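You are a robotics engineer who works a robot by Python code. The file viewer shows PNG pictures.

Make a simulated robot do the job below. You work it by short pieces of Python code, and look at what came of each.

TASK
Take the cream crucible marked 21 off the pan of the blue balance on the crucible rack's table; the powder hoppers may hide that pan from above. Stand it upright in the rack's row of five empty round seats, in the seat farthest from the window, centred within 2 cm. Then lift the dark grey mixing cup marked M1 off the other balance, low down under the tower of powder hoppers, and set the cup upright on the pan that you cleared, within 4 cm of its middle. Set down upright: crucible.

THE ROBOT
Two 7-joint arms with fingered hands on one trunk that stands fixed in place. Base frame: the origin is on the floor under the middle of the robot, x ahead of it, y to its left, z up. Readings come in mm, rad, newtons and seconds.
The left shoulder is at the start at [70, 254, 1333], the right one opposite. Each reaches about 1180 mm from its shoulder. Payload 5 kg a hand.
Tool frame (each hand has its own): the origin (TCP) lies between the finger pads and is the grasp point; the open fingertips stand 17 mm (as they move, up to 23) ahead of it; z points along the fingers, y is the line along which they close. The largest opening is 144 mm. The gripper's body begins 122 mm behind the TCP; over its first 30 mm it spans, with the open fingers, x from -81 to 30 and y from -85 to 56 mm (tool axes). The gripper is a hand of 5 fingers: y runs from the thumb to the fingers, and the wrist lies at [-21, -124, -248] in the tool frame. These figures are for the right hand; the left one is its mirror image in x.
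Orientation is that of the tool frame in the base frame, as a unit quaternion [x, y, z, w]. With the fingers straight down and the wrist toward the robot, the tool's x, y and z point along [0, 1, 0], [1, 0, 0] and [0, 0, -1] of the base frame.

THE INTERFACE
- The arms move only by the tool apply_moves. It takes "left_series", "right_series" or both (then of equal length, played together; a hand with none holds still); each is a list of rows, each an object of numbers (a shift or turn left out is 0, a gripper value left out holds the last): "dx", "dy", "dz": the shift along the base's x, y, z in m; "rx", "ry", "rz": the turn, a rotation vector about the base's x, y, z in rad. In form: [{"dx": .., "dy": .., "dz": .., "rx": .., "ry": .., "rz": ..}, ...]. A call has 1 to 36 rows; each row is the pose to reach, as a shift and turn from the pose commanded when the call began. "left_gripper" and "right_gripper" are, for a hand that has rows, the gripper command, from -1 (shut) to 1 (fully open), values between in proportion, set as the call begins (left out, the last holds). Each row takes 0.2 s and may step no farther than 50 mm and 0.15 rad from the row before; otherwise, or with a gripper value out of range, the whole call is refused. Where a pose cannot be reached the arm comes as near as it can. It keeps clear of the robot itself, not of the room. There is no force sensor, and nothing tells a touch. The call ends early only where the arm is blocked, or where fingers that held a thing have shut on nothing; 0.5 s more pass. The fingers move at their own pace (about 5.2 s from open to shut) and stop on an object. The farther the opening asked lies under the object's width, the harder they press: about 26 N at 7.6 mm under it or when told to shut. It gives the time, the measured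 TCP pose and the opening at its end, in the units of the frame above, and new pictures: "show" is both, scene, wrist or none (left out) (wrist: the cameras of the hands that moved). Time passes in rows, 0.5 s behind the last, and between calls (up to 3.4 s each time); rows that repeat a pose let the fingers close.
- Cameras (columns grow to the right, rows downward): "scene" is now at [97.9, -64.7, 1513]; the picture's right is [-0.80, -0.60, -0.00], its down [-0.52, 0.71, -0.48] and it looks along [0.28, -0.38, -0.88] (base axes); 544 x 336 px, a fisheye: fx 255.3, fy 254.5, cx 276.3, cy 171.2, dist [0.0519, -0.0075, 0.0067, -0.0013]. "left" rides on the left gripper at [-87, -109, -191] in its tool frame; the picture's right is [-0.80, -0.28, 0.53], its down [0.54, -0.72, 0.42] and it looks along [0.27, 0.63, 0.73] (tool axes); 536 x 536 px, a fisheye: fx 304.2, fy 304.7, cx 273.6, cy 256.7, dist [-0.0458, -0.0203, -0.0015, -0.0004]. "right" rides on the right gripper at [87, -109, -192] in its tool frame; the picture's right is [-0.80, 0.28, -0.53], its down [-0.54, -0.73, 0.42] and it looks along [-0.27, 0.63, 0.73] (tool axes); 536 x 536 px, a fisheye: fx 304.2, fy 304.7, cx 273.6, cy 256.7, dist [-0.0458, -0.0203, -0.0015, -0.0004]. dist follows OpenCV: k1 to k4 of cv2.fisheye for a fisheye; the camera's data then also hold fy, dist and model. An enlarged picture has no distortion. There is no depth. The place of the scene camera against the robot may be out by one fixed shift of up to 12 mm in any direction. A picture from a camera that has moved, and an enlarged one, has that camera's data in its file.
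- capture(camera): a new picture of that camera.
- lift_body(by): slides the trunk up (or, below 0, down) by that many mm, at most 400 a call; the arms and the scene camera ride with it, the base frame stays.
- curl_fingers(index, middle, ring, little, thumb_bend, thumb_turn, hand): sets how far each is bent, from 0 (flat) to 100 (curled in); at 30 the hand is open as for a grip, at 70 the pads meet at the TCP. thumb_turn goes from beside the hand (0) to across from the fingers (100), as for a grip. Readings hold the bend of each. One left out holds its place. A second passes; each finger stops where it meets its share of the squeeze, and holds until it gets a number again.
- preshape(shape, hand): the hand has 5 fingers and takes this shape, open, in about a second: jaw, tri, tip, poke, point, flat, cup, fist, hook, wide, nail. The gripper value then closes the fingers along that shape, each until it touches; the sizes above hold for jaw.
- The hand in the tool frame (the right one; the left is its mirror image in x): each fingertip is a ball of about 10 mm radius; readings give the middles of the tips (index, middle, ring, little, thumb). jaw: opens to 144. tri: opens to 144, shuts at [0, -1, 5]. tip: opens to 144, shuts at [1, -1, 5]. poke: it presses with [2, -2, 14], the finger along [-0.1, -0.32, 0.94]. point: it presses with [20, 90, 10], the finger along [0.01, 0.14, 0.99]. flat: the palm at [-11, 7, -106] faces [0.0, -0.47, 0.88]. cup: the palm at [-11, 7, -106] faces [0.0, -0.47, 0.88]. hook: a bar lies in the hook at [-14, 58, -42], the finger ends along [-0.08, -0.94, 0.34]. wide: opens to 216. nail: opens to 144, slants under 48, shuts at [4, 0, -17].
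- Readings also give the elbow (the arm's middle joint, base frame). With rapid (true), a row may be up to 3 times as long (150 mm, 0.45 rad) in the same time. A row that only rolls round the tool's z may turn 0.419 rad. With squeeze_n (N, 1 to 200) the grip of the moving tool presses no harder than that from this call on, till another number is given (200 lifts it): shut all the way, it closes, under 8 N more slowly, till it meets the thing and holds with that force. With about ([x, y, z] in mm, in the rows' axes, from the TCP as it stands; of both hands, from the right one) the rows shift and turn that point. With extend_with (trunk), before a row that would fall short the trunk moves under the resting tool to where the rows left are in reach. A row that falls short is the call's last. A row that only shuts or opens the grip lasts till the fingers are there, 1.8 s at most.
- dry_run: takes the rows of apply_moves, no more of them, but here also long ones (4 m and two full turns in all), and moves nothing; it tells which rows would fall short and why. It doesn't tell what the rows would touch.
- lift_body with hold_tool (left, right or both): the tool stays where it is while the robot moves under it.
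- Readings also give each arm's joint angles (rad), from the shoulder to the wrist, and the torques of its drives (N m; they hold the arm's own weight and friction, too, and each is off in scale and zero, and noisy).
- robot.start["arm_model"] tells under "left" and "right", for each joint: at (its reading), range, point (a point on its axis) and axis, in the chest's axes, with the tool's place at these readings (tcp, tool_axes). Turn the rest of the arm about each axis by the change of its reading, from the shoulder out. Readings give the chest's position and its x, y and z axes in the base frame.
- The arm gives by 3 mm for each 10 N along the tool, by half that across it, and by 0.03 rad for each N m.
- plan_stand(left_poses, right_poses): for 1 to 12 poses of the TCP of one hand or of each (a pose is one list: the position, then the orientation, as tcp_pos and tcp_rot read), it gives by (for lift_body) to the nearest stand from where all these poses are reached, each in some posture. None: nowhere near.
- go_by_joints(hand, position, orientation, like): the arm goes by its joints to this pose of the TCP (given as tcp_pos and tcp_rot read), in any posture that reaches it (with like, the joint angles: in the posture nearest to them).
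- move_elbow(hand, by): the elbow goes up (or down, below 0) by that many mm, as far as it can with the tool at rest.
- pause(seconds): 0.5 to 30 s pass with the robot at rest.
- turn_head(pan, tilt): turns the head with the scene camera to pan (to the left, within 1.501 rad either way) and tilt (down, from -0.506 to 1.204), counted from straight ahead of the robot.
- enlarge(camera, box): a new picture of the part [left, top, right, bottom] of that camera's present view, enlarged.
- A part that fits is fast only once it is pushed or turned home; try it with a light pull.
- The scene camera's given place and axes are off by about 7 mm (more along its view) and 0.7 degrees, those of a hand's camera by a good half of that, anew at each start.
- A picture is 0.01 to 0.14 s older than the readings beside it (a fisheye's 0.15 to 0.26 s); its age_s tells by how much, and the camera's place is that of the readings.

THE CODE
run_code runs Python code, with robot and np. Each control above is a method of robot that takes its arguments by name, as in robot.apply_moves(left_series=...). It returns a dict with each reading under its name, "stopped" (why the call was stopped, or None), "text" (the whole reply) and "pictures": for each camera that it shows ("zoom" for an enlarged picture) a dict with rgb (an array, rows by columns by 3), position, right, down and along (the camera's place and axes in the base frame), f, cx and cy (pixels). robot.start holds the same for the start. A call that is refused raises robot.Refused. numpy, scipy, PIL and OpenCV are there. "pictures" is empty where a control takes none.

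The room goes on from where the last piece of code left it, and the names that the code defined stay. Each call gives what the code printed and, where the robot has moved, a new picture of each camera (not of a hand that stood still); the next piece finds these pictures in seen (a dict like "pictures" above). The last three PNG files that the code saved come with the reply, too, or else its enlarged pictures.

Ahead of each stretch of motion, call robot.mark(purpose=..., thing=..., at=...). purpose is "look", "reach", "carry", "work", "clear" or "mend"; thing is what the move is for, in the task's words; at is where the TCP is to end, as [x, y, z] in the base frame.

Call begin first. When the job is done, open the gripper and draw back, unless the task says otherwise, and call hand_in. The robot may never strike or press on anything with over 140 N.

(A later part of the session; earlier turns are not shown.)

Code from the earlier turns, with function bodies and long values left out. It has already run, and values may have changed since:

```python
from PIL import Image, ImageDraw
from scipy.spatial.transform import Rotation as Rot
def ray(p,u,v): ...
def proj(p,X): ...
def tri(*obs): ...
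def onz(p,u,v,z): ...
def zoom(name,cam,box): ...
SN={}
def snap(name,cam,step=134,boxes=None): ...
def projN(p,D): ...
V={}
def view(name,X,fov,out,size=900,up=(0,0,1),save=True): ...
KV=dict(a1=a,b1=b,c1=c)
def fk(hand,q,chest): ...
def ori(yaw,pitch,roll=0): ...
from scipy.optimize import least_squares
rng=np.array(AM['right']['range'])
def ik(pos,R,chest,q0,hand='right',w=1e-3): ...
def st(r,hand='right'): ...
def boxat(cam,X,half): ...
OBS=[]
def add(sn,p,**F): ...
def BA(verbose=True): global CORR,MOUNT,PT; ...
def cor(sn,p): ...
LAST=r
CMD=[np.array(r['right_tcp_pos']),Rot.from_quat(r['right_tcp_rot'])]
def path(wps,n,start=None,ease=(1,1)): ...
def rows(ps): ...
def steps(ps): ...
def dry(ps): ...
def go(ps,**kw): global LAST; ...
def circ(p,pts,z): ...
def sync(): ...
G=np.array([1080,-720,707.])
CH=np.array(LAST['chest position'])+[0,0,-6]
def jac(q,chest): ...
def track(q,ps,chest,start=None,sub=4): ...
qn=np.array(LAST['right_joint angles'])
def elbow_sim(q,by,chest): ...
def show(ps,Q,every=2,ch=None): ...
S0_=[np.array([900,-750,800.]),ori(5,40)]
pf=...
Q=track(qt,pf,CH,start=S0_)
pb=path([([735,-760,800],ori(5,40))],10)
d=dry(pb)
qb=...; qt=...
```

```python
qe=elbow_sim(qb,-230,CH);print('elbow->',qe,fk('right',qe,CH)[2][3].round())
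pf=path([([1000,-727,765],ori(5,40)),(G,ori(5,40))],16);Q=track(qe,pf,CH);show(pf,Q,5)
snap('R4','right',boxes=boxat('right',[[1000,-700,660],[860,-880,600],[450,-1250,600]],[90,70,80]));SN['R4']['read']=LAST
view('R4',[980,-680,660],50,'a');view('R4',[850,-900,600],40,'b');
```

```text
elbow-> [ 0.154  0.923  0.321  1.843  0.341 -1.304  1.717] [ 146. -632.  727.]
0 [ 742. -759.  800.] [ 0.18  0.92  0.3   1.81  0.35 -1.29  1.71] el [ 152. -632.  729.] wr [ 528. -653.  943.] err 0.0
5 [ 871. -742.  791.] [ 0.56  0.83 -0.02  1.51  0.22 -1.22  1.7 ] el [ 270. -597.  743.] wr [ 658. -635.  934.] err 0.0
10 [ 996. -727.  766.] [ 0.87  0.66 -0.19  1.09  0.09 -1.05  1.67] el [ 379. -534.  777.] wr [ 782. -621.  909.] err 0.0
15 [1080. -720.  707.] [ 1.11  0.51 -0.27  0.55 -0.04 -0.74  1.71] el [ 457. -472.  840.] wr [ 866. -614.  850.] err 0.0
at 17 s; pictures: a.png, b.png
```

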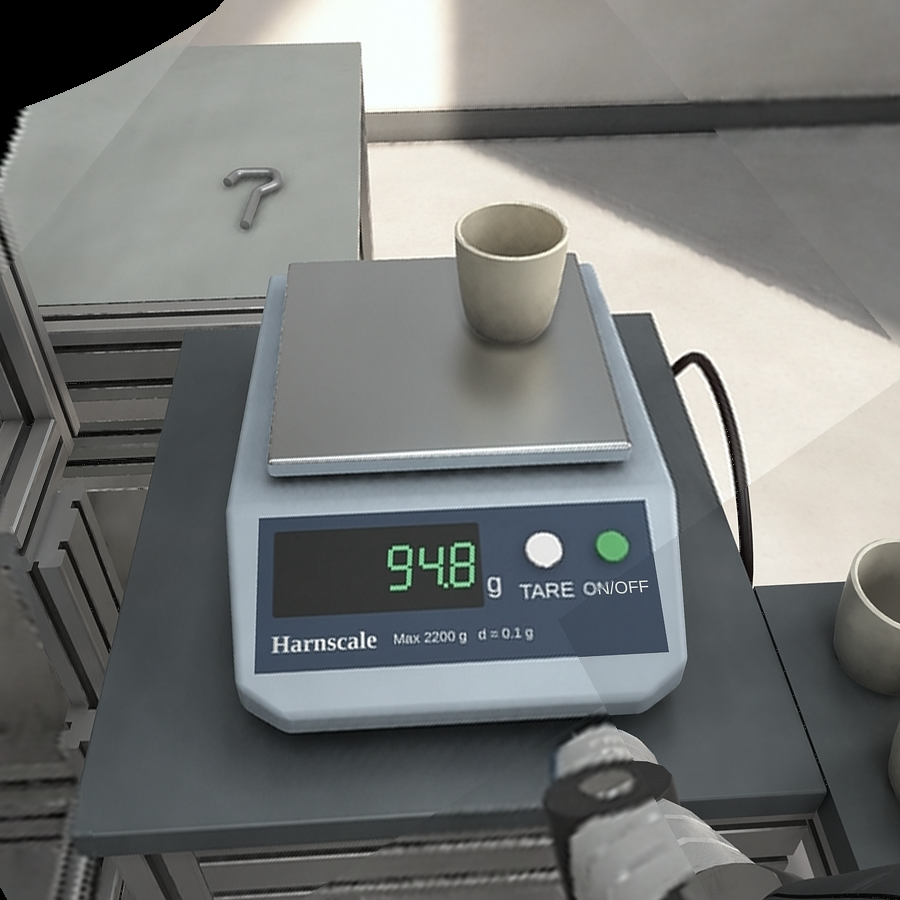

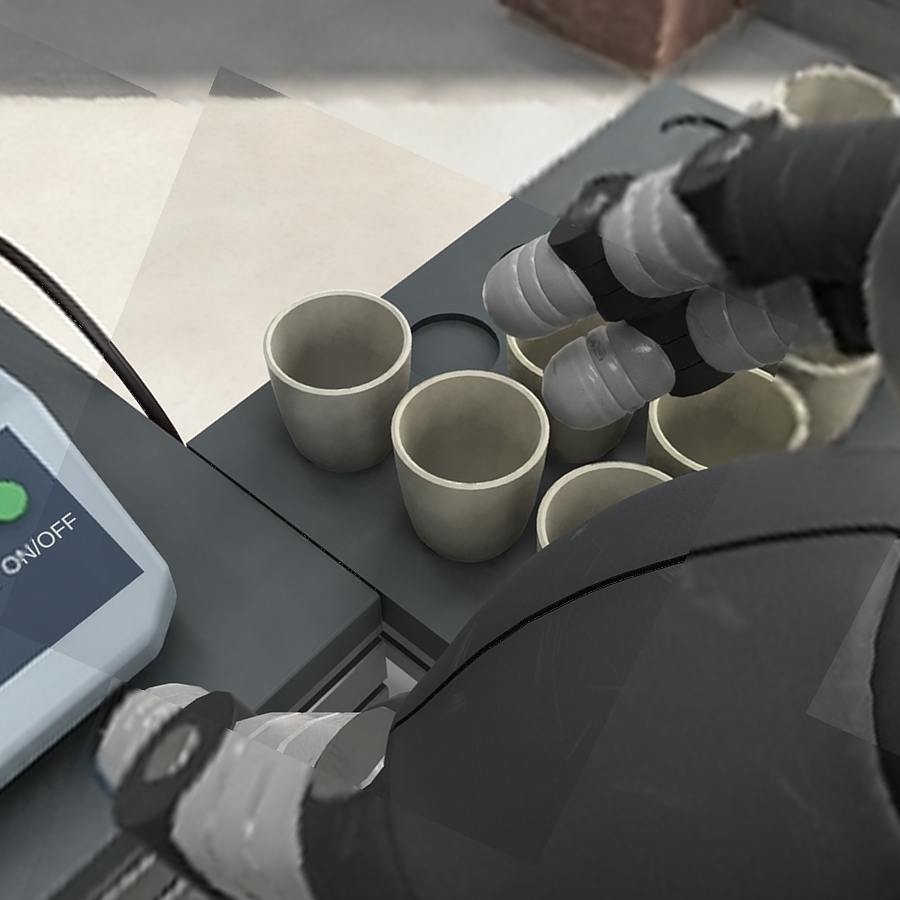

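```python
KV.update(a5=V['a'],b5=V['b'])
add('R4',V['a'],panFL=(268,460),panFR=(630,443),panBL=(288,263),panBR=(576,254),labTL=(259,518),labBL=(254,674),white=(544,549),green=(612,545),rim=(512.5,229),tabFL=(74,834))
add('R4',V['b'],junc=(380,594),rimC=(337.5,341),rimB=(470.5,427.5))
BA()
print(circ(cor('R4',V['b']),[(537,522),(548,487),(580,466),(612,461),(650,468)],PT['rimB'][2]))
robot.mark(purpose='mend',thing='arm posture for the cream crucible marked 21',at=[735,-760,800])
r=robot.move_elbow(hand='right',by=-230);st(r);LAST=r;print(r['text'][:200])
sync()
pf=path([([1000,-727,765],ori(5,40)),(G,ori(5,40))],16)
d=dry(pf+[(G+[-5,0,30],ori(5,40)),(np.array([950,-790,765.]),ori(3,40)),(np.array([690,-890,700.]),ori(0,40)),(np.array([690,-899,612.]),ori(0,40))])
```

```text
d4s [ 460.5 -243.2 1104.8] [1.9 1.4 2. ]
ds1 [ 773.4 -108.6  476. ] [2.4 1.4 2.9]
ds2 [ 759.8 -168.   476.9] [2.3 1.3 2.9]
ds3 [ 792.7 -218.9  476.2] [2.2 1.2 2.8]
ds4 [ 852.  -232.1  476. ] [2.3 1.3 2.8]
ft1 [775.6 -94.1 284.8] [2.9 1.7 3.9]
ft2 [ 773.3 -211.9  286.3] [2.6 1.5 3.7]
green [ 935.2 -754.4  637.3] [2.  1.4 2.6]
junc [ 836.9 -842.9  572.3] [1.8 1.6 2.8]
labBL [ 887.2 -584.1  616.9] [1.7 1.  2.4]
labTL [ 957.9 -584.7  643.6] [1.8 1.1 2.3]
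lp1 [743.6 -63.6 249.4] [2.8 1.8 4.1]
lp2 [ 742.5 -242.6  249.2] [2.4 1.4 3.8]
lw [790.4 -19.6 226.3] [3.1 2.  4.4]
panBL [1161.6 -589.6  659. ] [2.8 1.3 2.7]
panFL [ 980.8 -590.1  660.8] [1.8 1.1 2.3]
panFR [ 979.8 -769.3  661.3] [2.2 1.5 2.5]
rackC [ 649.4 -857.7  560. ] [4.3 6.9 6.3]
rim [1084.3 -719.5  723.4] [2.2 1.3 2.4]
rimA [ 765.5 -898.8  628.3] [2.8 3.7 3.4]
rimB [ 835.3 -895.7  629.4] [1.9 1.9 2.9]
rimC [ 905.4 -893.7  631.8] [2.2 2.  2.9]
seat1 [ 691.9 -896.7  573. ] [3.7 5.7 5.2]
seat2 [ 692.9 -968.1  571.9] [3.7 6.4 5.4]
seat3 [  696.9 -1045.3   566.3] [10.9 18.5 13.7]
seat4 [  693.5 -1108.8   570.4] [ 5.9 10.4  8. ]
seat5 [  684.4 -1161.7   583.5] [11.3 20.7 16.1]
sw1 [ 686.7 -397.   674. ] [1.7 1.  2.5]
sw2 [ 686.4 -421.3  674. ] [1.7 1.  2.5]
sw3 [ 675.5 -458.9  682. ] [1.6 1.  2.5]
sw4 [ 675.7 -499.   681.9] [1.6 1.  2.5]
sw5 [ 675.5 -559.   669. ] [1.5 1.  2.5]
tabFL [ 841.  -501.   567.7] [1.8 1.  2.6]
white [ 934.6 -721.1  637.8] [1.7 1.2 2.4]
{'S': [-0.0039, -0.0078, 0.0124, 5.4197, 6.3694, 1.0202], 'R': [0.0002, -0.0048, 0.0056, 2.8308, -1.1242, -1.6713], 'L': [-0.0006, 0.0069, 0.0049, -6.3057, -2.7215, -12.5147]}
rms 0.783329282594116 [(('S0', 'tabFL'), np.float64(3.2)), (('S2', 'tabFL'), np.float64(2.6)), (('S2', 'labTL'), np.float64(2.0)), (('S3', 'panFL'), np.float64(1.8)), (('R0', 'tabFL'), np.float64(1.7)), (('S1', 'panFL'), np.float64(1.7))]
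(array([ 765.7, -895.8]), np.float64(29.0), array([-0.1,  0.2, -0.1, -0.2,  0.1]))
t 19.2 stopped None
  tcp_pos [735.1, -760.7, 798.6]
  tcp_rot [0.907, 0.041, 0.419, -0.016]
  gripper_width 98.2
  bend [43.0, 43.0, 95.0, 96.0, 43.0, 99.0]
  joint angles [0.133, 0.96, 0.307, 1.841, 0.363, -1.29, 1.752]
  elbow [136.5, -643.9, 742.0]
  chest [2.4, -2.7, 996.1] [-94.0, 846.0]
time_s: 19.2
left_tcp_pos: [416.4, -32.4, 584.7]
left_tcp_rot: [0.707, 0.707, 0.0, 0.0]
left_gripper_width: 143.7
left_shape: jaw
left_bend: [30.0, 30.0, 30.0, 30.0, 30.0, 97.0]
left_fingertips: [[-8.
(np.float64(286.0506948077561), 0.05235987755982989) every row is in reach
right fingertips at the last pose, as now bent (base frame): [[703.0, -956.0, 618.0], [688.0, -956.0, 599.0], [609.0, -887.0, 636.0], [591.0, -885.0, 630.0], [694.0, -837.0, 609.0]]
at 19 s; pictures: scene
```

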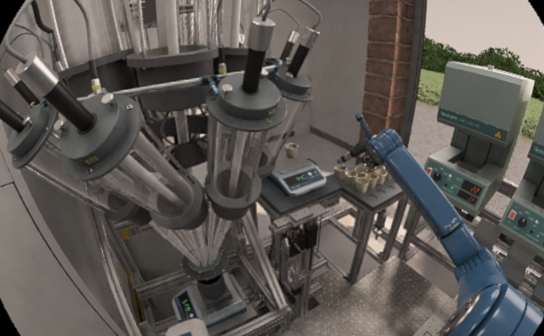

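```python
G=np.array([1080.5,-720.4,705.])
robot.mark(purpose='reach',thing='cream crucible marked 21',at=G.tolist())
pf=path([([1005,-727,760],ori(5,40)),(G,ori(5,40))],16)
r=go(pf)
snap('R5','right',boxes=boxat('right',[[1084,-719,700]],[100]));SN['R5']['read']=LAST
snap('S5','scene',boxes=boxat('scene',[[1050,-719,700]],[40]))
view('R5',[1084,-719,700],50,'a');view('S5',[1050,-719,700],18,'b');
```

```text
t 22.7 stopped None
  tcp_pos [1081.8, -717.5, 705.1]
  tcp_rot [0.906, 0.042, 0.42, -0.017]
  gripper_width 98.2
  bend [43.0, 43.0, 95.0, 96.0, 43.0, 99.0]
  joint angles [1.1, 0.513, -0.286, 0.585, -0.042, -0.752, 1.719]
  elbow [452.6, -475.7, 842.8]
  chest [5.4, -1.9, 996.8] [-94.0, 846.0]
  tips [[12.7, 59.0, 5.7], [-12.4, 58.4, 5.7], [-35.2, -10.7, -78.6], [-51.0, -12.3, -88.4], [-0.3, -60.2, 3.8]] 
  torq [46.07, 8.52, -1.69, 13.36, -1.82, 2.12, -0.25]
  err [1.3 2.9 0.1] [-0.005  0.004  0.003]
["right joints allow a turn about the tool's z of: [0.175, -0.873]"]
at 23 s; pictures: scene, right, a.png, b.png
```

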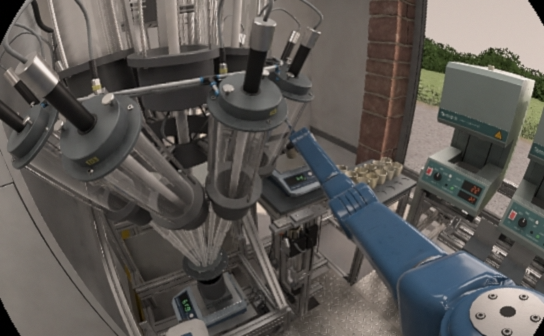

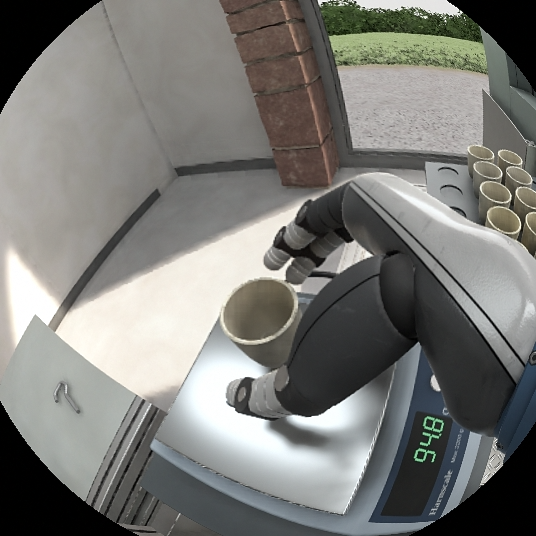

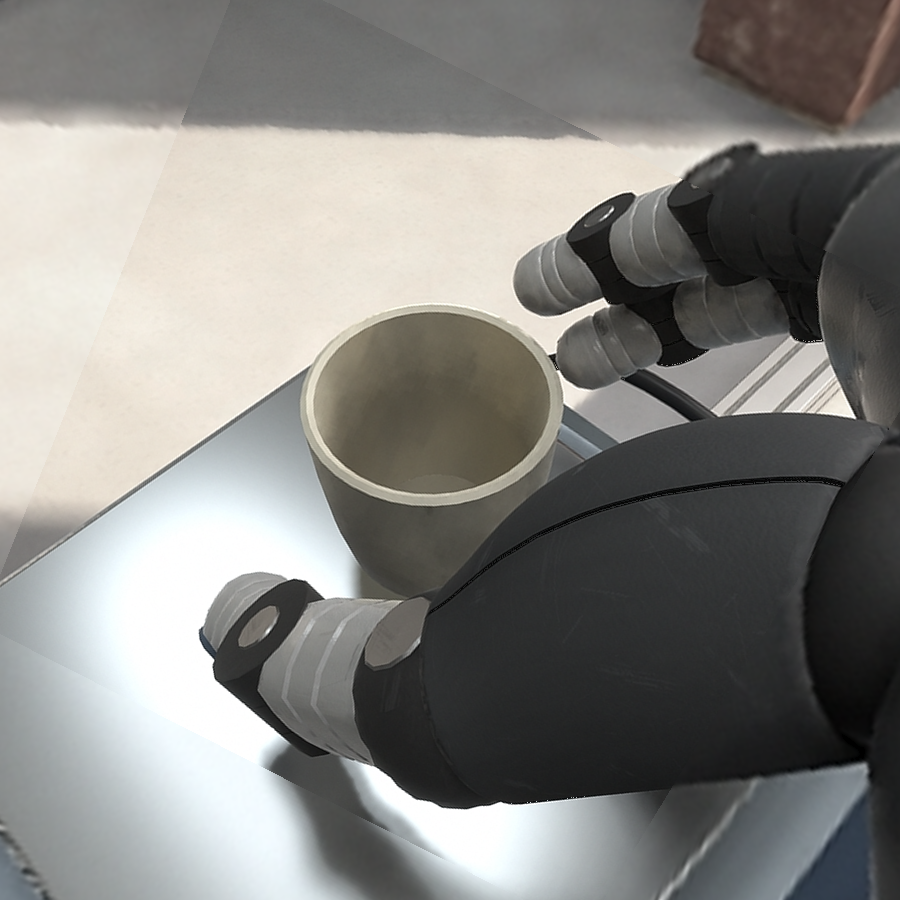

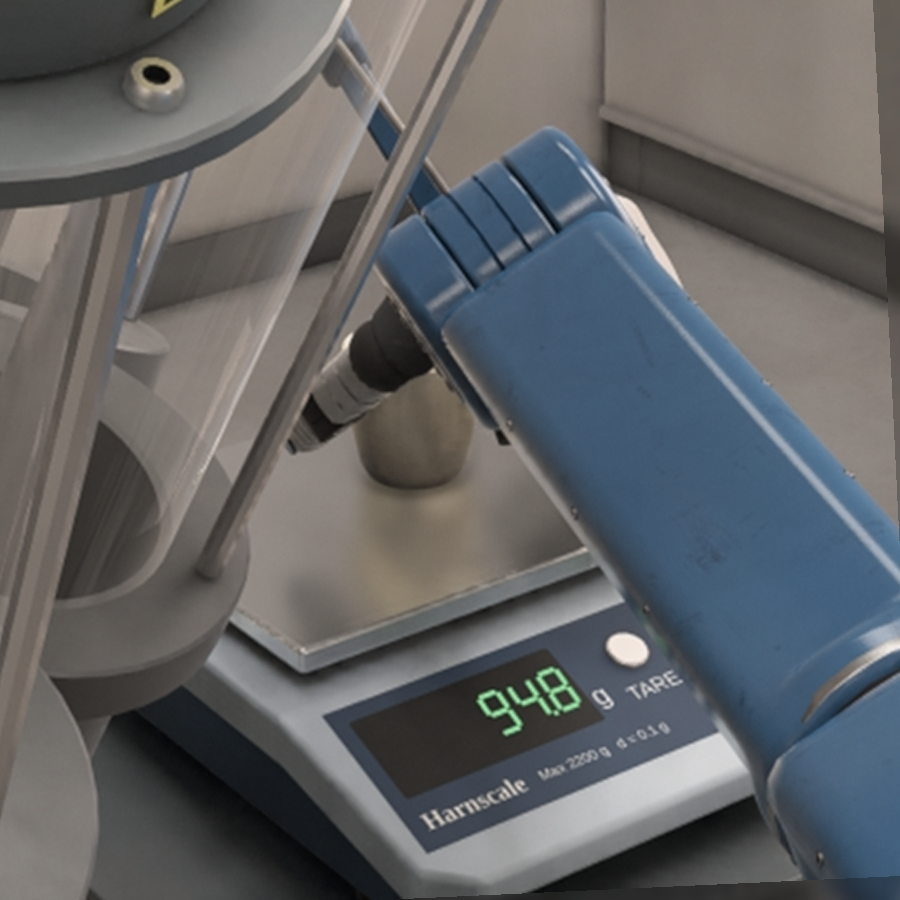

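```python
from scipy.ndimage import map_coordinates, gaussian_filter
def circle_pts(c,n,rad,N=72):
    n=np.array(n,float)/np.linalg.norm(n);a=np.cross(n,[0,1,0]);a/=np.linalg.norm(a);b=np.cross(n,a);t=np.linspace(0,2*np.pi,N,endpoint=False)
    return c+rad*(np.cos(t)[:,None]*a+np.sin(t)[:,None]*b)
def fitcirc(p,pts,rad,c0,free_n=True,n0=(0,0)):
    rays=[ray(p,u,v) for u,v in pts]
    def f(x):
        n=np.array([x[3],x[4],1.]) if free_n else np.array([n0[0],n0[1],1.]);n/=np.linalg.norm(n)
        return [np.linalg.norm(o+d*((x[:3]-o)@n)/(d@n)-x[:3])-rad for o,d in rays]
    r=least_squares(f,np.r_[c0,0,0] if free_n else np.array(c0,float),loss='soft_l1',f_scale=.15);return r.x,np.std(r.fun)
def edgepts(p,c,n,rad,win=6,thr=4):
    g=gaussian_filter(p['rgb'].astype(float),(1,1,0));uv=np.array([proj(p,X) for X in circle_pts(c,n,rad)]);out=[]
    for i,q in enumerate(uv):
        t=uv[(i+1)%len(uv)]-uv[i-1];nn=np.array([t[1],-t[0]])/np.linalg.norm(t);s_=np.arange(-win,win+.01,.25)
        L=np.stack([map_coordinates(g[...,k],[q[1]+s_*nn[1],q[0]+s_*nn[0]],order=1) for k in range(3)],1)
        d=np.linalg.norm(L[4:]-L[:-4],axis=1);k=d.argmax()
        if d[k]>thr and 0<k<len(d)-1: out.append(q+s_[k+2]*nn)
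    return out
def totool(X,rd):
    return Rot.from_quat(rd['right_tcp_rot']).inv().apply(np.array(X)-rd['right_tcp_pos'])
def overlay(p,name,Xs=(),uvs=()):
    im=Image.fromarray(p['rgb']);dr=ImageDraw.Draw(im)
    for X in Xs:
        u,v=proj(p,X);dr.ellipse([u-2,v-2,u+2,v+2],fill=(255,0,0))
    for u,v in uvs: dr.ellipse([u-1,v-1,u+1,v+1],fill=(0,255,0))
    im.save(name+'.png')
p=cor('R5',V['a'])
x,_=fitcirc(p,[(300,405),(564,405),(432,303),(432,506)],30.7,PT['rim'],False);print(x)
e=edgepts(p,x,[0,0,1],30.7,3);x2,sd=fitcirc(p,e,30.7,x);print(x2,sd,len(e))
print('axis point 20 below rim in tool',totool(x2[:3]-[0,0,21],LAST))
tips=[Rot.from_quat(LAST['right_tcp_rot']).apply(t)+LAST['right_tcp_pos'] for t in LAST['right_fingertips']];print(np.array(tips).round(1))
overlay(p,'a',tips,e)
```

```text
[1085.028 -716.729  722.074]
[1085.266 -716.725  721.781    0.005   -0.009] 0.11579154396110385 70
axis point 20 below rim in tool [-1.018 -0.477  5.477]
[[1099.6 -775.1  711.4]
 [1083.4 -776.1  692.2]
 [ 998.4 -714.2  729. ]
 [ 980.7 -714.3  723.3]
 [1079.1 -657.3  702.1]]
at 23 s; pictures: a.png
```

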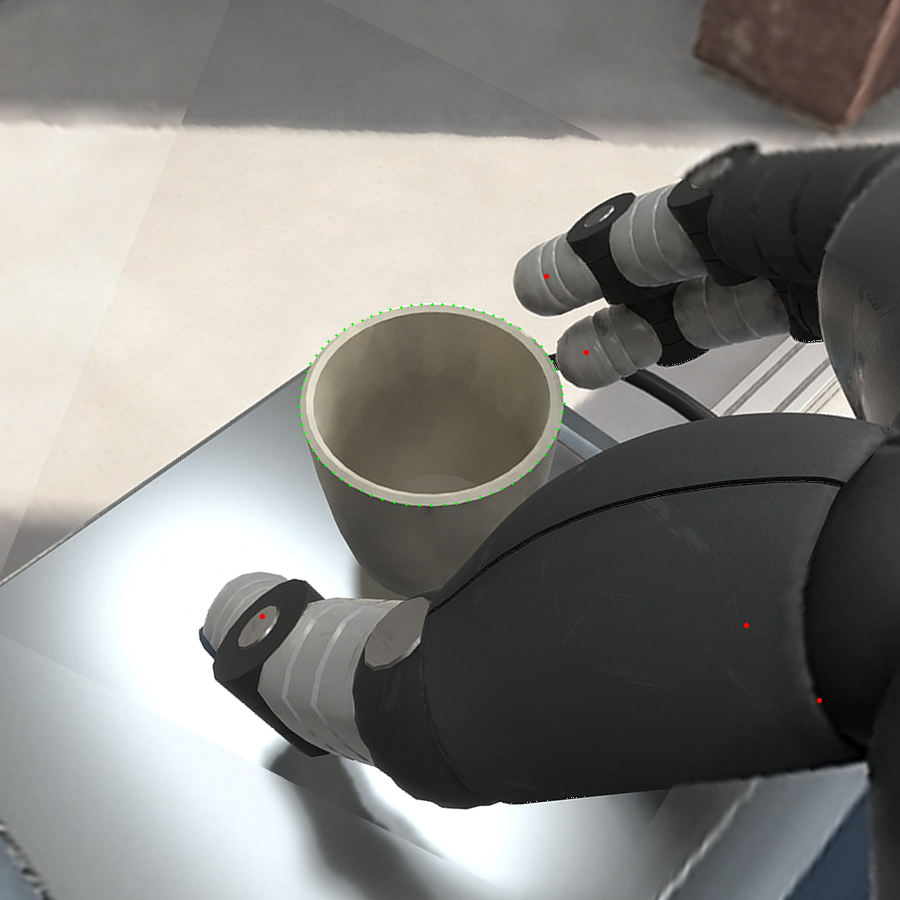

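```python
RIM0=x2.copy()
r=go([(CMD[0],CMD[1])]*2,right_gripper=-1,squeeze_n=12)
def rimfit(name,guess,win=10):
    snap(name,'right',boxes=boxat('right',[guess],[90]));SN[name]['read']=LAST
    view(name,np.array(guess)-[0,0,20],50,'a');p=cor(name,V['a'])
    e=edgepts(p,np.array(guess),[0,0,1],30.7,win);x,sd=fitcirc(p,e,30.7,guess)
    e=edgepts(p,x[:3],[x[3],x[4],1],30.7,3);x,sd=fitcirc(p,e,30.7,x[:3])
    print('rim',x,round(sd,2),len(e),'tool',totool(x[:3],LAST),Rot.from_quat(LAST['right_tcp_rot']).inv().apply([x[3],x[4],1]));overlay(p,'a',[],e);return x
x=rimfit('R6',RIM0[:3],5)
```

```text
t 26.2 stopped None
  tcp_pos [1082.5, -718.6, 703.9]
  tcp_rot [0.907, 0.04, 0.419, -0.016]
  gripper_width 49.5
  bend [57.0, 58.0, 100.0, 100.0, 55.0, 100.0]
  joint angles [1.1, 0.511, -0.286, 0.583, -0.045, -0.754, 1.723]
  elbow [453.7, -472.1, 839.5]
  chest [5.5, -2.0, 996.7] [-94.0, 846.0]
  tips [[11.8, 33.2, 5.1], [-12.1, 31.3, 5.1], [-35.7, -5.5, -91.7], [-51.9, -8.5, -99.8], [0.7, -38.4, 3.2]] 
  torq [47.27, 9.86, -0.91, 14.06, -1.97, 2.27, -0.13]
  err [ 2.   1.8 -1.1] [-0.005  0.007 -0.001]
["right joints allow a turn about the tool's z of: [0.175, -0.873]"]
rim [1083.661 -715.134  723.24     0.001   -0.009] 0.16 69 tool [ 15.678  -3.267 -11.442] [ 0.762  0.013 -0.648]
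at 26 s; pictures: scene, right, a.png
```

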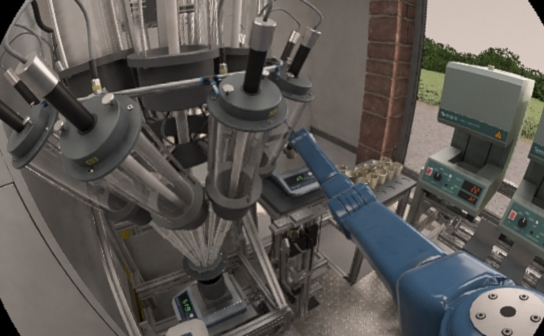

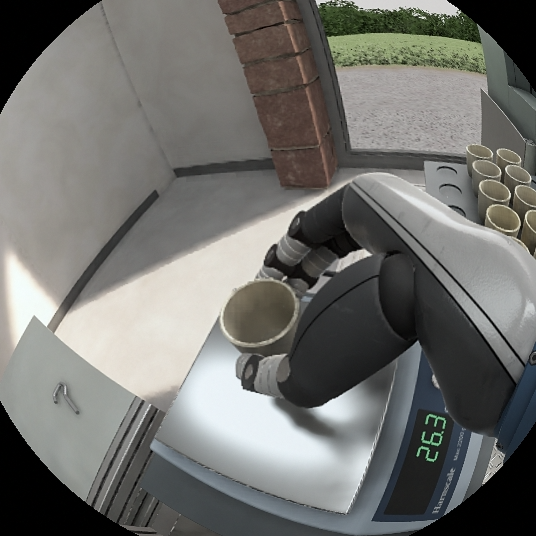

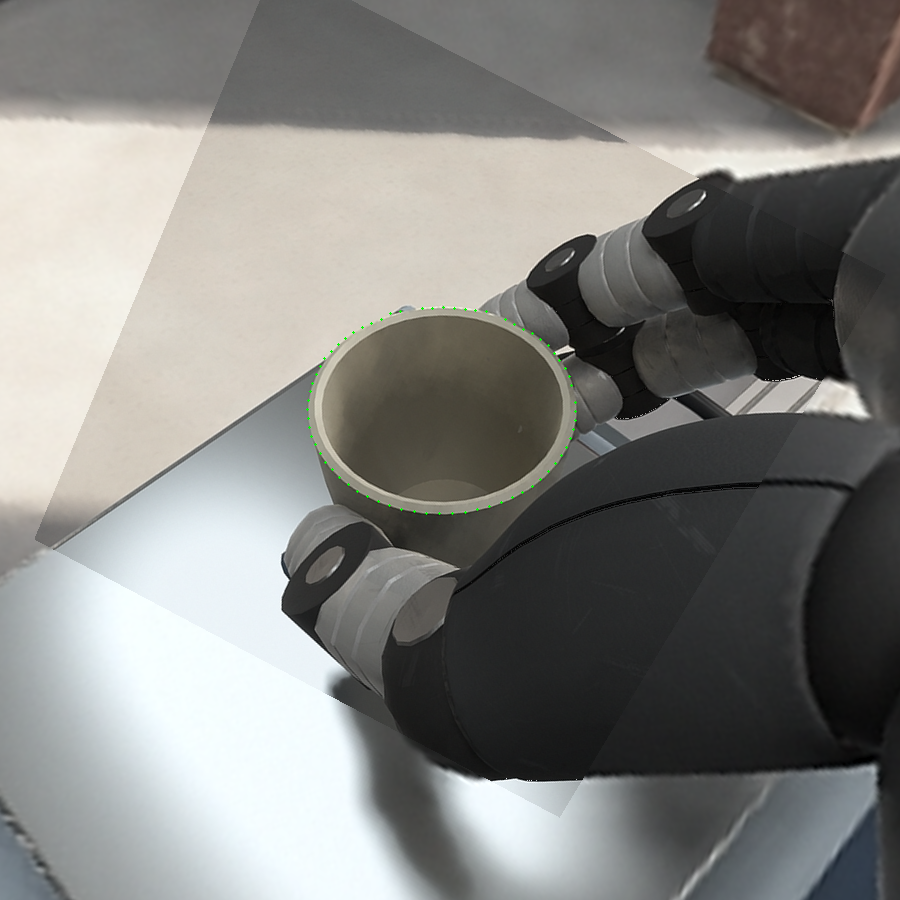

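```python
RIM1=x.copy()
p=cor('S3',KV['b4'])
print([onz(p,*q,630) for q in [(646,478),(581.5,449),(522.5,422)]],[onz(p,*q,572) for q in [(710,566),(757.5,534.5),(802,505),(843,477.5),(539,526),(722,618)]])
robot.mark(purpose='carry',thing='cream crucible marked 21',at=[693,-899,610])
c=CMD[0].copy()
pc=path([(c+[-6,0,32],ori(5,40)),([950,-785,752],ori(5,40)),([740,-870,735],ori(5,40)),([686,-897,690],ori(5,40)),([686,-899,640],ori(5,40))],26)
d=dry(pc)
if 'every row is in reach' in d['text']:
    r=go(pc)
    guess=Rot.from_quat(LAST['right_tcp_rot']).apply([15.7,-3.3,-11.4])+LAST['right_tcp_pos']
    x=rimfit('R7',guess,8)
    snap('S7','scene',boxes=boxat('scene',[[720,-900,610]],[35]));view('S7',[720,-900,610],14,'b')
```

```text
[array([ 762.8, -895.8,  630. ]), array([ 835.9, -896.6,  630. ]), array([ 908.7, -898. ,  630. ])] [array([ 692. , -897.8,  572. ]), array([ 692.1, -967.1,  572. ]), array([  692.1, -1036.8,   572. ]), array([  692.4, -1105.9,   572. ]), array([ 837.9, -844.3,  572. ]), array([ 640.8, -843.7,  572. ])]
(np.float64(29.277919969322607), 0.0) every row is in reach
right fingertips at the last pose, as now bent (base frame): [[701.0, -929.0, 646.0], [686.0, -929.0, 628.0], [593.0, -898.0, 672.0], [577.0, -899.0, 665.0], [687.0, -858.0, 637.0]]
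t 31.7 stopped None
  tcp_pos [685.2, -898.3, 640.5]
  tcp_rot [0.906, 0.041, 0.42, -0.016]
  gripper_width 47.8
  bend [58.0, 58.0, 100.0, 100.0, 55.0, 100.0]
  joint angles [-0.113, 0.918, 0.436, 1.525, 0.433, -0.831, 1.625]
  elbow [70.3, -631.9, 723.7]
  chest [2.2, -4.2, 996.6] [-94.0, 846.0]
  tips [[13.2, 31.5, 5.4], [-12.9, 32.1, 4.7], [-36.3, -5.7, -93.6], [-51.9, -8.5, -99.8], [0.7, -38.4, 3.2]] 
  torq [16.19, 36.11, 11.11, 10.14, -1.68, 2.47, -0.11]
  err [-0.8  0.7  0.5] [-0.006  0.004  0.001]
["right joints allow a turn about the tool's z of: [2.618, -2.443]"]
rim [ 689.003 -896.515  655.811   -0.028    0.004] 0.23 58 tool [14.239 -1.36  -6.892] [ 0.746 -0.001 -0.667]
at 32 s; pictures: scene, right, a.png, b.png
```

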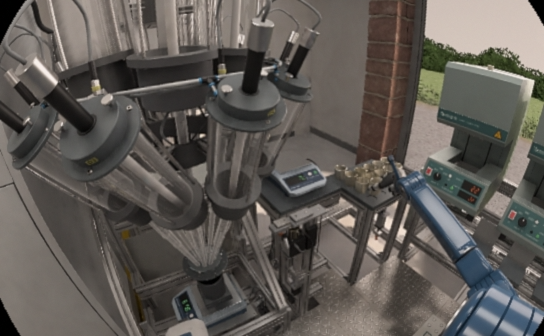

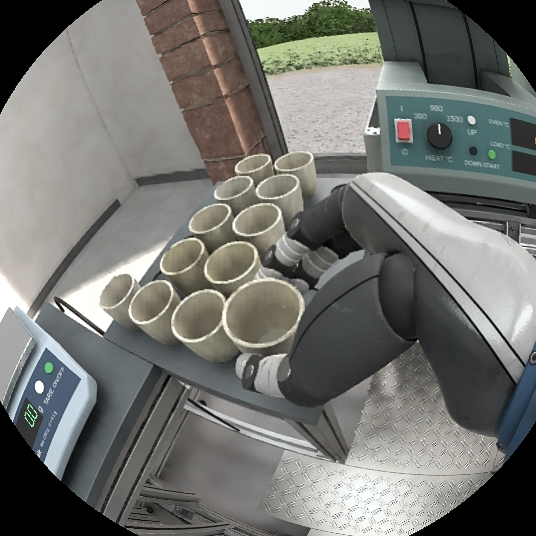

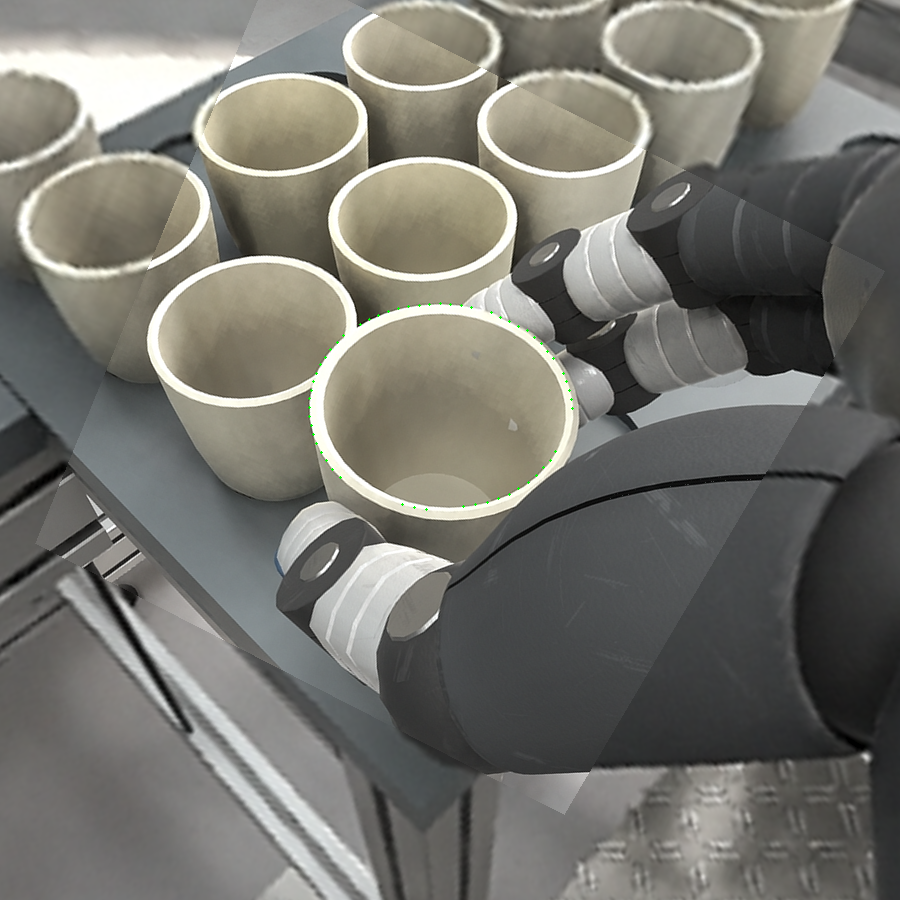

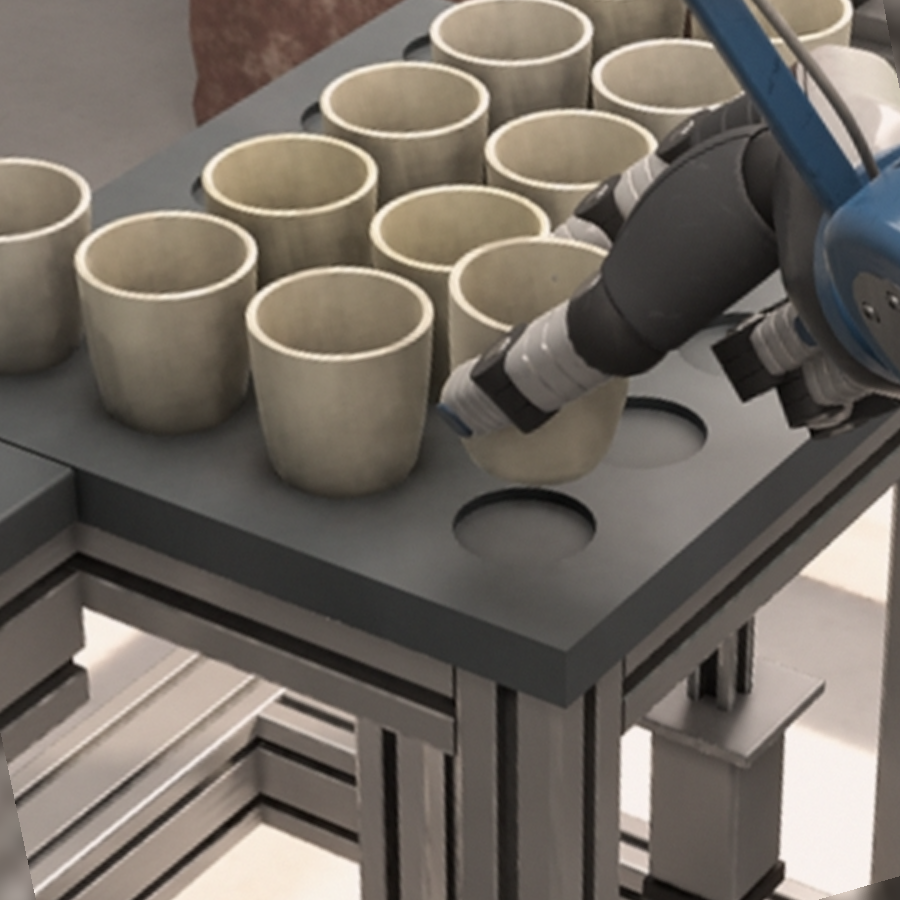

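```python
def edgepol(p,c,n,rad,win=6,thr=4,pol=-1):
    g=gaussian_filter(p['rgb'].astype(float).mean(-1),1);uv=np.array([proj(p,X) for X in circle_pts(c,n,rad)]);out=[];m=uv.mean(0)
    for i,q in enumerate(uv):
        t=uv[(i+1)%len(uv)]-uv[i-1];nn=np.array([t[1],-t[0]])/np.linalg.norm(t);nn*=np.sign(nn@(q-m));s_=np.arange(-win,win+.01,.25)
        L=map_coordinates(g,[q[1]+s_*nn[1],q[0]+s_*nn[0]],order=1)
        d=pol*(L[4:]-L[:-4]);k=d.argmax()
        if d[k]>thr and 0<k<len(d)-1: out.append(q+s_[k+2]*nn)
    return out
def rimfrom(p,l,r_,t,b,z,rad=30.7,free=False):
    pts=[(l,(t+b)/2),(r_,(t+b)/2),((l+r_)/2,t),((l+r_)/2,b)]
    x,_=fitcirc(p,pts,rad,onz(p,(l+r_)/2,(t+b)/2,z),False)
    for w in (6,3):
        e=edgepol(p,x[:3],[0,0,1],rad,w);x,sd=fitcirc(p,e,rad,x[:3],free)
    return x,sd,e
p=cor('R7',V['a']);KV.update(a7=V['a'],b7=V['b']);E=[];RR={}
for k,bb in dict(held=(308,578,304,520),rimA=(148,356,256,408),rimB=(19,211,153,278),rimA2=(328,517,157,282),rimB2=(195,368,73,177),rimA3=(477,652,70,179),rimB3=(343,502,1,92)).items():
    x,sd,e=rimfrom(p,*bb,630,free=(k=='held'));E+=e;print(k,x,round(sd,2));RR[k]=x
    add('R7',V['a'],**{k:proj(p,x[:3])})
overlay(p,'a',[],E)
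p=cor('S7',V['b']);E=[]
for k,bb in dict(rimA=(246,433,267,361),rimB=(76,257,212,299),rimB2=(202,378,134,216),rimB3=(320,490,61,138),rimA2=(370,550,184,273),rimA3=(485,658,109,193),held=(448,641,237,333)).items():
    x,sd,e=rimfrom(p,*bb,630);E+=e;print(k,x,round(sd,2))
    add('S7',V['b'],**{k:proj(p,x[:3])})
add('S7',V['b'],seat1=(525,527),seat2=(638,433),junc=(75,469))
overlay(p,'b',[],E)
OBS[:]=[o for o in OBS if not (o[0][0]=='L' and o[1] in('rimA','rimB','rimC','seat1','seat2','rackC','rim')) and o[1] not in('tabFL',)]
BA()
```

```text
held [ 684.433 -893.72   660.401   -0.057   -0.014] 0.28
rimA [ 766.733 -895.137  624.859] 0.11
rimB [ 837.266 -894.531  627.353] 0.4
rimA2 [ 766.778 -965.134  624.78 ] 0.09
rimB2 [ 838.383 -964.355  625.666] 0.25
rimA3 [  761.738 -1028.957   630.984] 0.48
rimB3 [  836.136 -1032.435   627.508] 0.66
rimA [ 765.505 -898.952  628.469] 0.21
rimB [ 836.907 -898.148  628.961] 0.19
rimB2 [ 836.014 -966.815  629.625] 0.24
rimB3 [  834.506 -1034.467   630.85 ] 0.31
rimA2 [ 762.903 -965.205  630.784] 0.31
rimA3 [  762.152 -1033.806   631.329] 0.32
held [ 715.57  -942.16   635.164] 0.58
d4s [ 460.2 -242.4 1104.5] [1.8 1.4 1.9]
ds1 [ 774.2 -108.5  476.3] [2.3 1.3 2.7]
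ds2 [ 760.6 -167.8  477.2] [2.2 1.2 2.7]
ds3 [ 793.4 -218.7  476.5] [2.1 1.2 2.6]
ds4 [ 852.6 -232.   476.3] [2.2 1.2 2.6]
ft1 [776.5 -93.9 285.3] [2.8 1.6 3.7]
ft2 [ 774.1 -211.5  286.8] [2.5 1.4 3.5]
green [ 935.9 -754.5  636.6] [1.9 1.3 2.3]
held [ 680.4 -889.4  669.3] [2.1 2.2 3.3]
junc [ 837.4 -842.9  571.6] [1.7 1.5 2.5]
labBL [ 888.2 -584.1  616.2] [1.6 1.  2.2]
labTL [ 959.  -584.8  642.9] [1.7 1.  2.1]
lp1 [744.5 -63.4 250. ] [2.7 1.6 3.9]
lp2 [ 743.3 -242.3  249.7] [2.3 1.3 3.5]
lw [791.4 -19.4 227. ] [3.  1.9 4.2]
panBL [1163.4 -589.9  658.1] [2.6 1.3 2.5]
panFL [ 981.9 -590.2  660.1] [1.7 1.1 2.1]
panFR [ 980.6 -769.6  660.6] [2.1 1.4 2.3]
rackC [ 649.6 -857.1  559. ] [ 9.5 14.4 13. ]
rim [1086.  -720.1  722.3] [2.1 1.3 2.2]
rimA [ 761.7 -892.6  632.1] [1.9 1.6 2.5]
rimA2 [ 759.5 -958.3  634.4] [3.5 3.5 4.2]
rimA3 [  757.4 -1023.    637.1] [5.9 8.  6.7]
rimB [ 834.3 -893.9  631.1] [1.7 1.5 2.3]
rimB2 [ 831.3 -959.9  632.6] [3.8 3.  3.5]
rimB3 [  828.6 -1025.5   634.7] [5.7 5.7 4.9]
rimC [ 904.5 -892.7  632.6] [2.7 2.3 3.3]
seat1 [ 694.  -899.1  569.7] [5.1 7.4 6.5]
seat2 [ 694.6 -970.2  568.6] [5.2 8.2 6.8]
seat3 [  697.  -1044.6   565.9] [11.  18.6 13.7]
seat4 [  693.9 -1109.    569.3] [ 5.9 10.4  7.9]
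seat5 [  685.2 -1162.5   581.9] [11.4 20.8 16.2]
sw1 [ 687.2 -396.7  673.8] [1.6 1.  2.3]
sw2 [ 687.  -420.9  673.8] [1.6 1.  2.3]
sw3 [ 676.  -458.5  681.7] [1.6 0.9 2.3]
sw4 [ 676.1 -498.6  681.6] [1.5 1.  2.3]
sw5 [ 676.  -558.6  668.6] [1.5 1.  2.4]
white [ 935.5 -721.3  637. ] [1.6 1.1 2.2]
{'S': [-0.0036, -0.0076, 0.013, 4.6228, 7.0034, 1.814], 'R': [0.0004, -0.0043, 0.0071, 2.214, -1.2132, -1.0633], 'L': [0.0002, 0.0062, 0.0056, -6.4002, -2.9394, -11.7435]}
rms 0.6766411243648048 [(('S2', 'labTL'), np.float64(1.8)), (('S3', 'panFL'), np.float64(1.8)), (('S1', 'panFL'), np.float64(1.7)), (('L0', 'sw3'), np.float64(1.7)), (('L2', 'lp1'), np.float64(1.5)), (('S0', 'white'), np.float64(1.5))]
at 32 s; pictures: a.png, b.png
```

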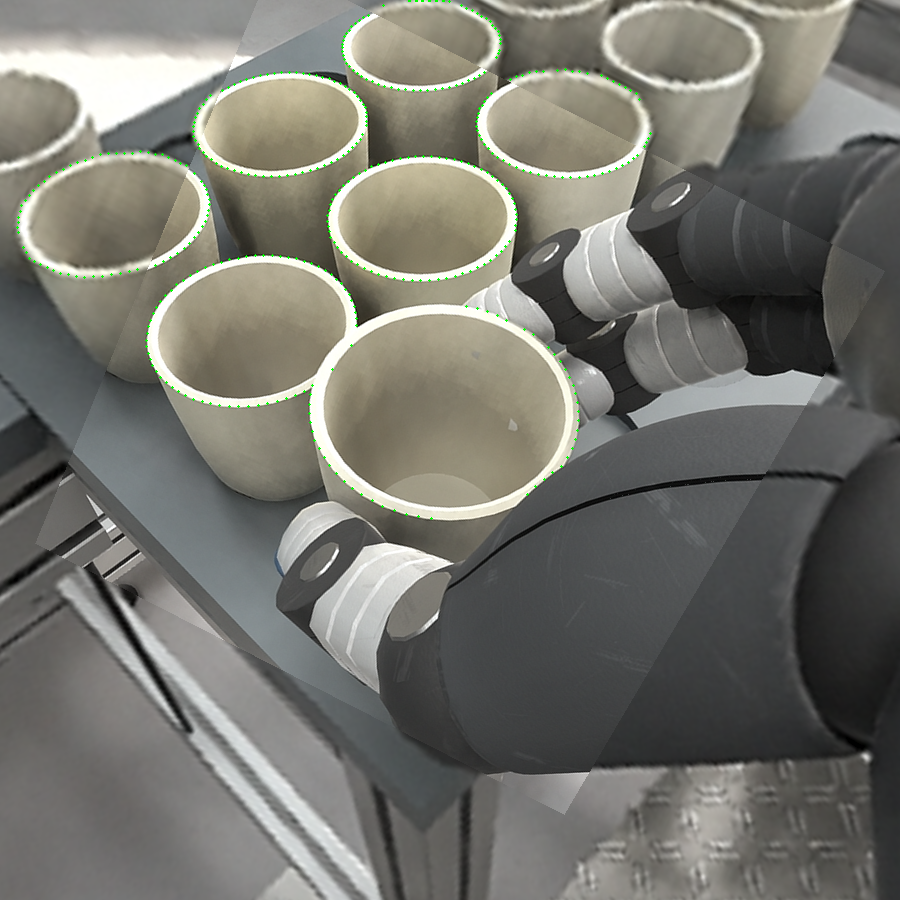

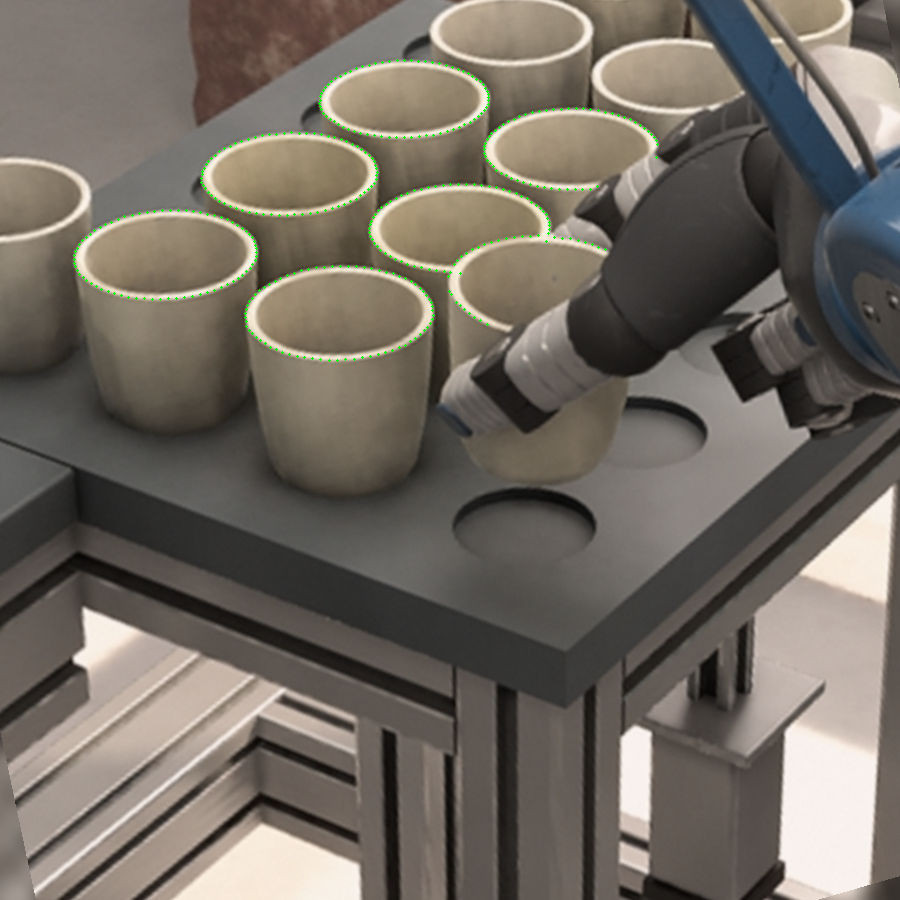

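```python
c=CMD[0].copy()
robot.mark(purpose='carry',thing='cream crucible marked 21',at=[695,-900,605])
pd=path([(c+[9.3,-1.6,-18],ori(5,43.5)),(c+[9.4,-1.6,-34.7],ori(5,43.5))],8)
r=go(pd)
snap('R8','right',boxes=boxat('right',[[720,-910,625]],[90]));SN['R8']['read']=LAST;view('R8',[710,-905,615],50,'a')
snap('S8','scene',boxes=boxat('scene',[[720,-900,610]],[35]));view('S8',[720,-900,610],14,'b');
```

```text
t 33.7 stopped None
  tcp_pos [694.9, -900.1, 609.5]
  tcp_rot [0.918, 0.042, 0.394, -0.015]
  gripper_width 48.1
  bend [58.0, 58.0, 100.0, 100.0, 55.0, 100.0]
  joint angles [-0.061, 0.925, 0.354, 1.461, 0.414, -0.827, 1.618]
  elbow [87.5, -636.8, 722.9]
  chest [1.7, -3.8, 997.0] [-94.0, 846.0]
  tips [[13.2, 31.5, 5.4], [-13.1, 30.6, 5.3], [-36.3, -5.7, -93.6], [-51.9, -8.5, -99.8], [1.3, -38.6, 3.6]] 
  torq [15.23, 34.42, 8.43, 7.75, -1.49, 1.91, -0.35]
  err [-0.5  0.5  4.2] [-0.006  0.001  0.002]
["right joints allow a turn about the tool's z of: [2.269, -2.269]"]
at 34 s; pictures: scene, right, a.png, b.png
```

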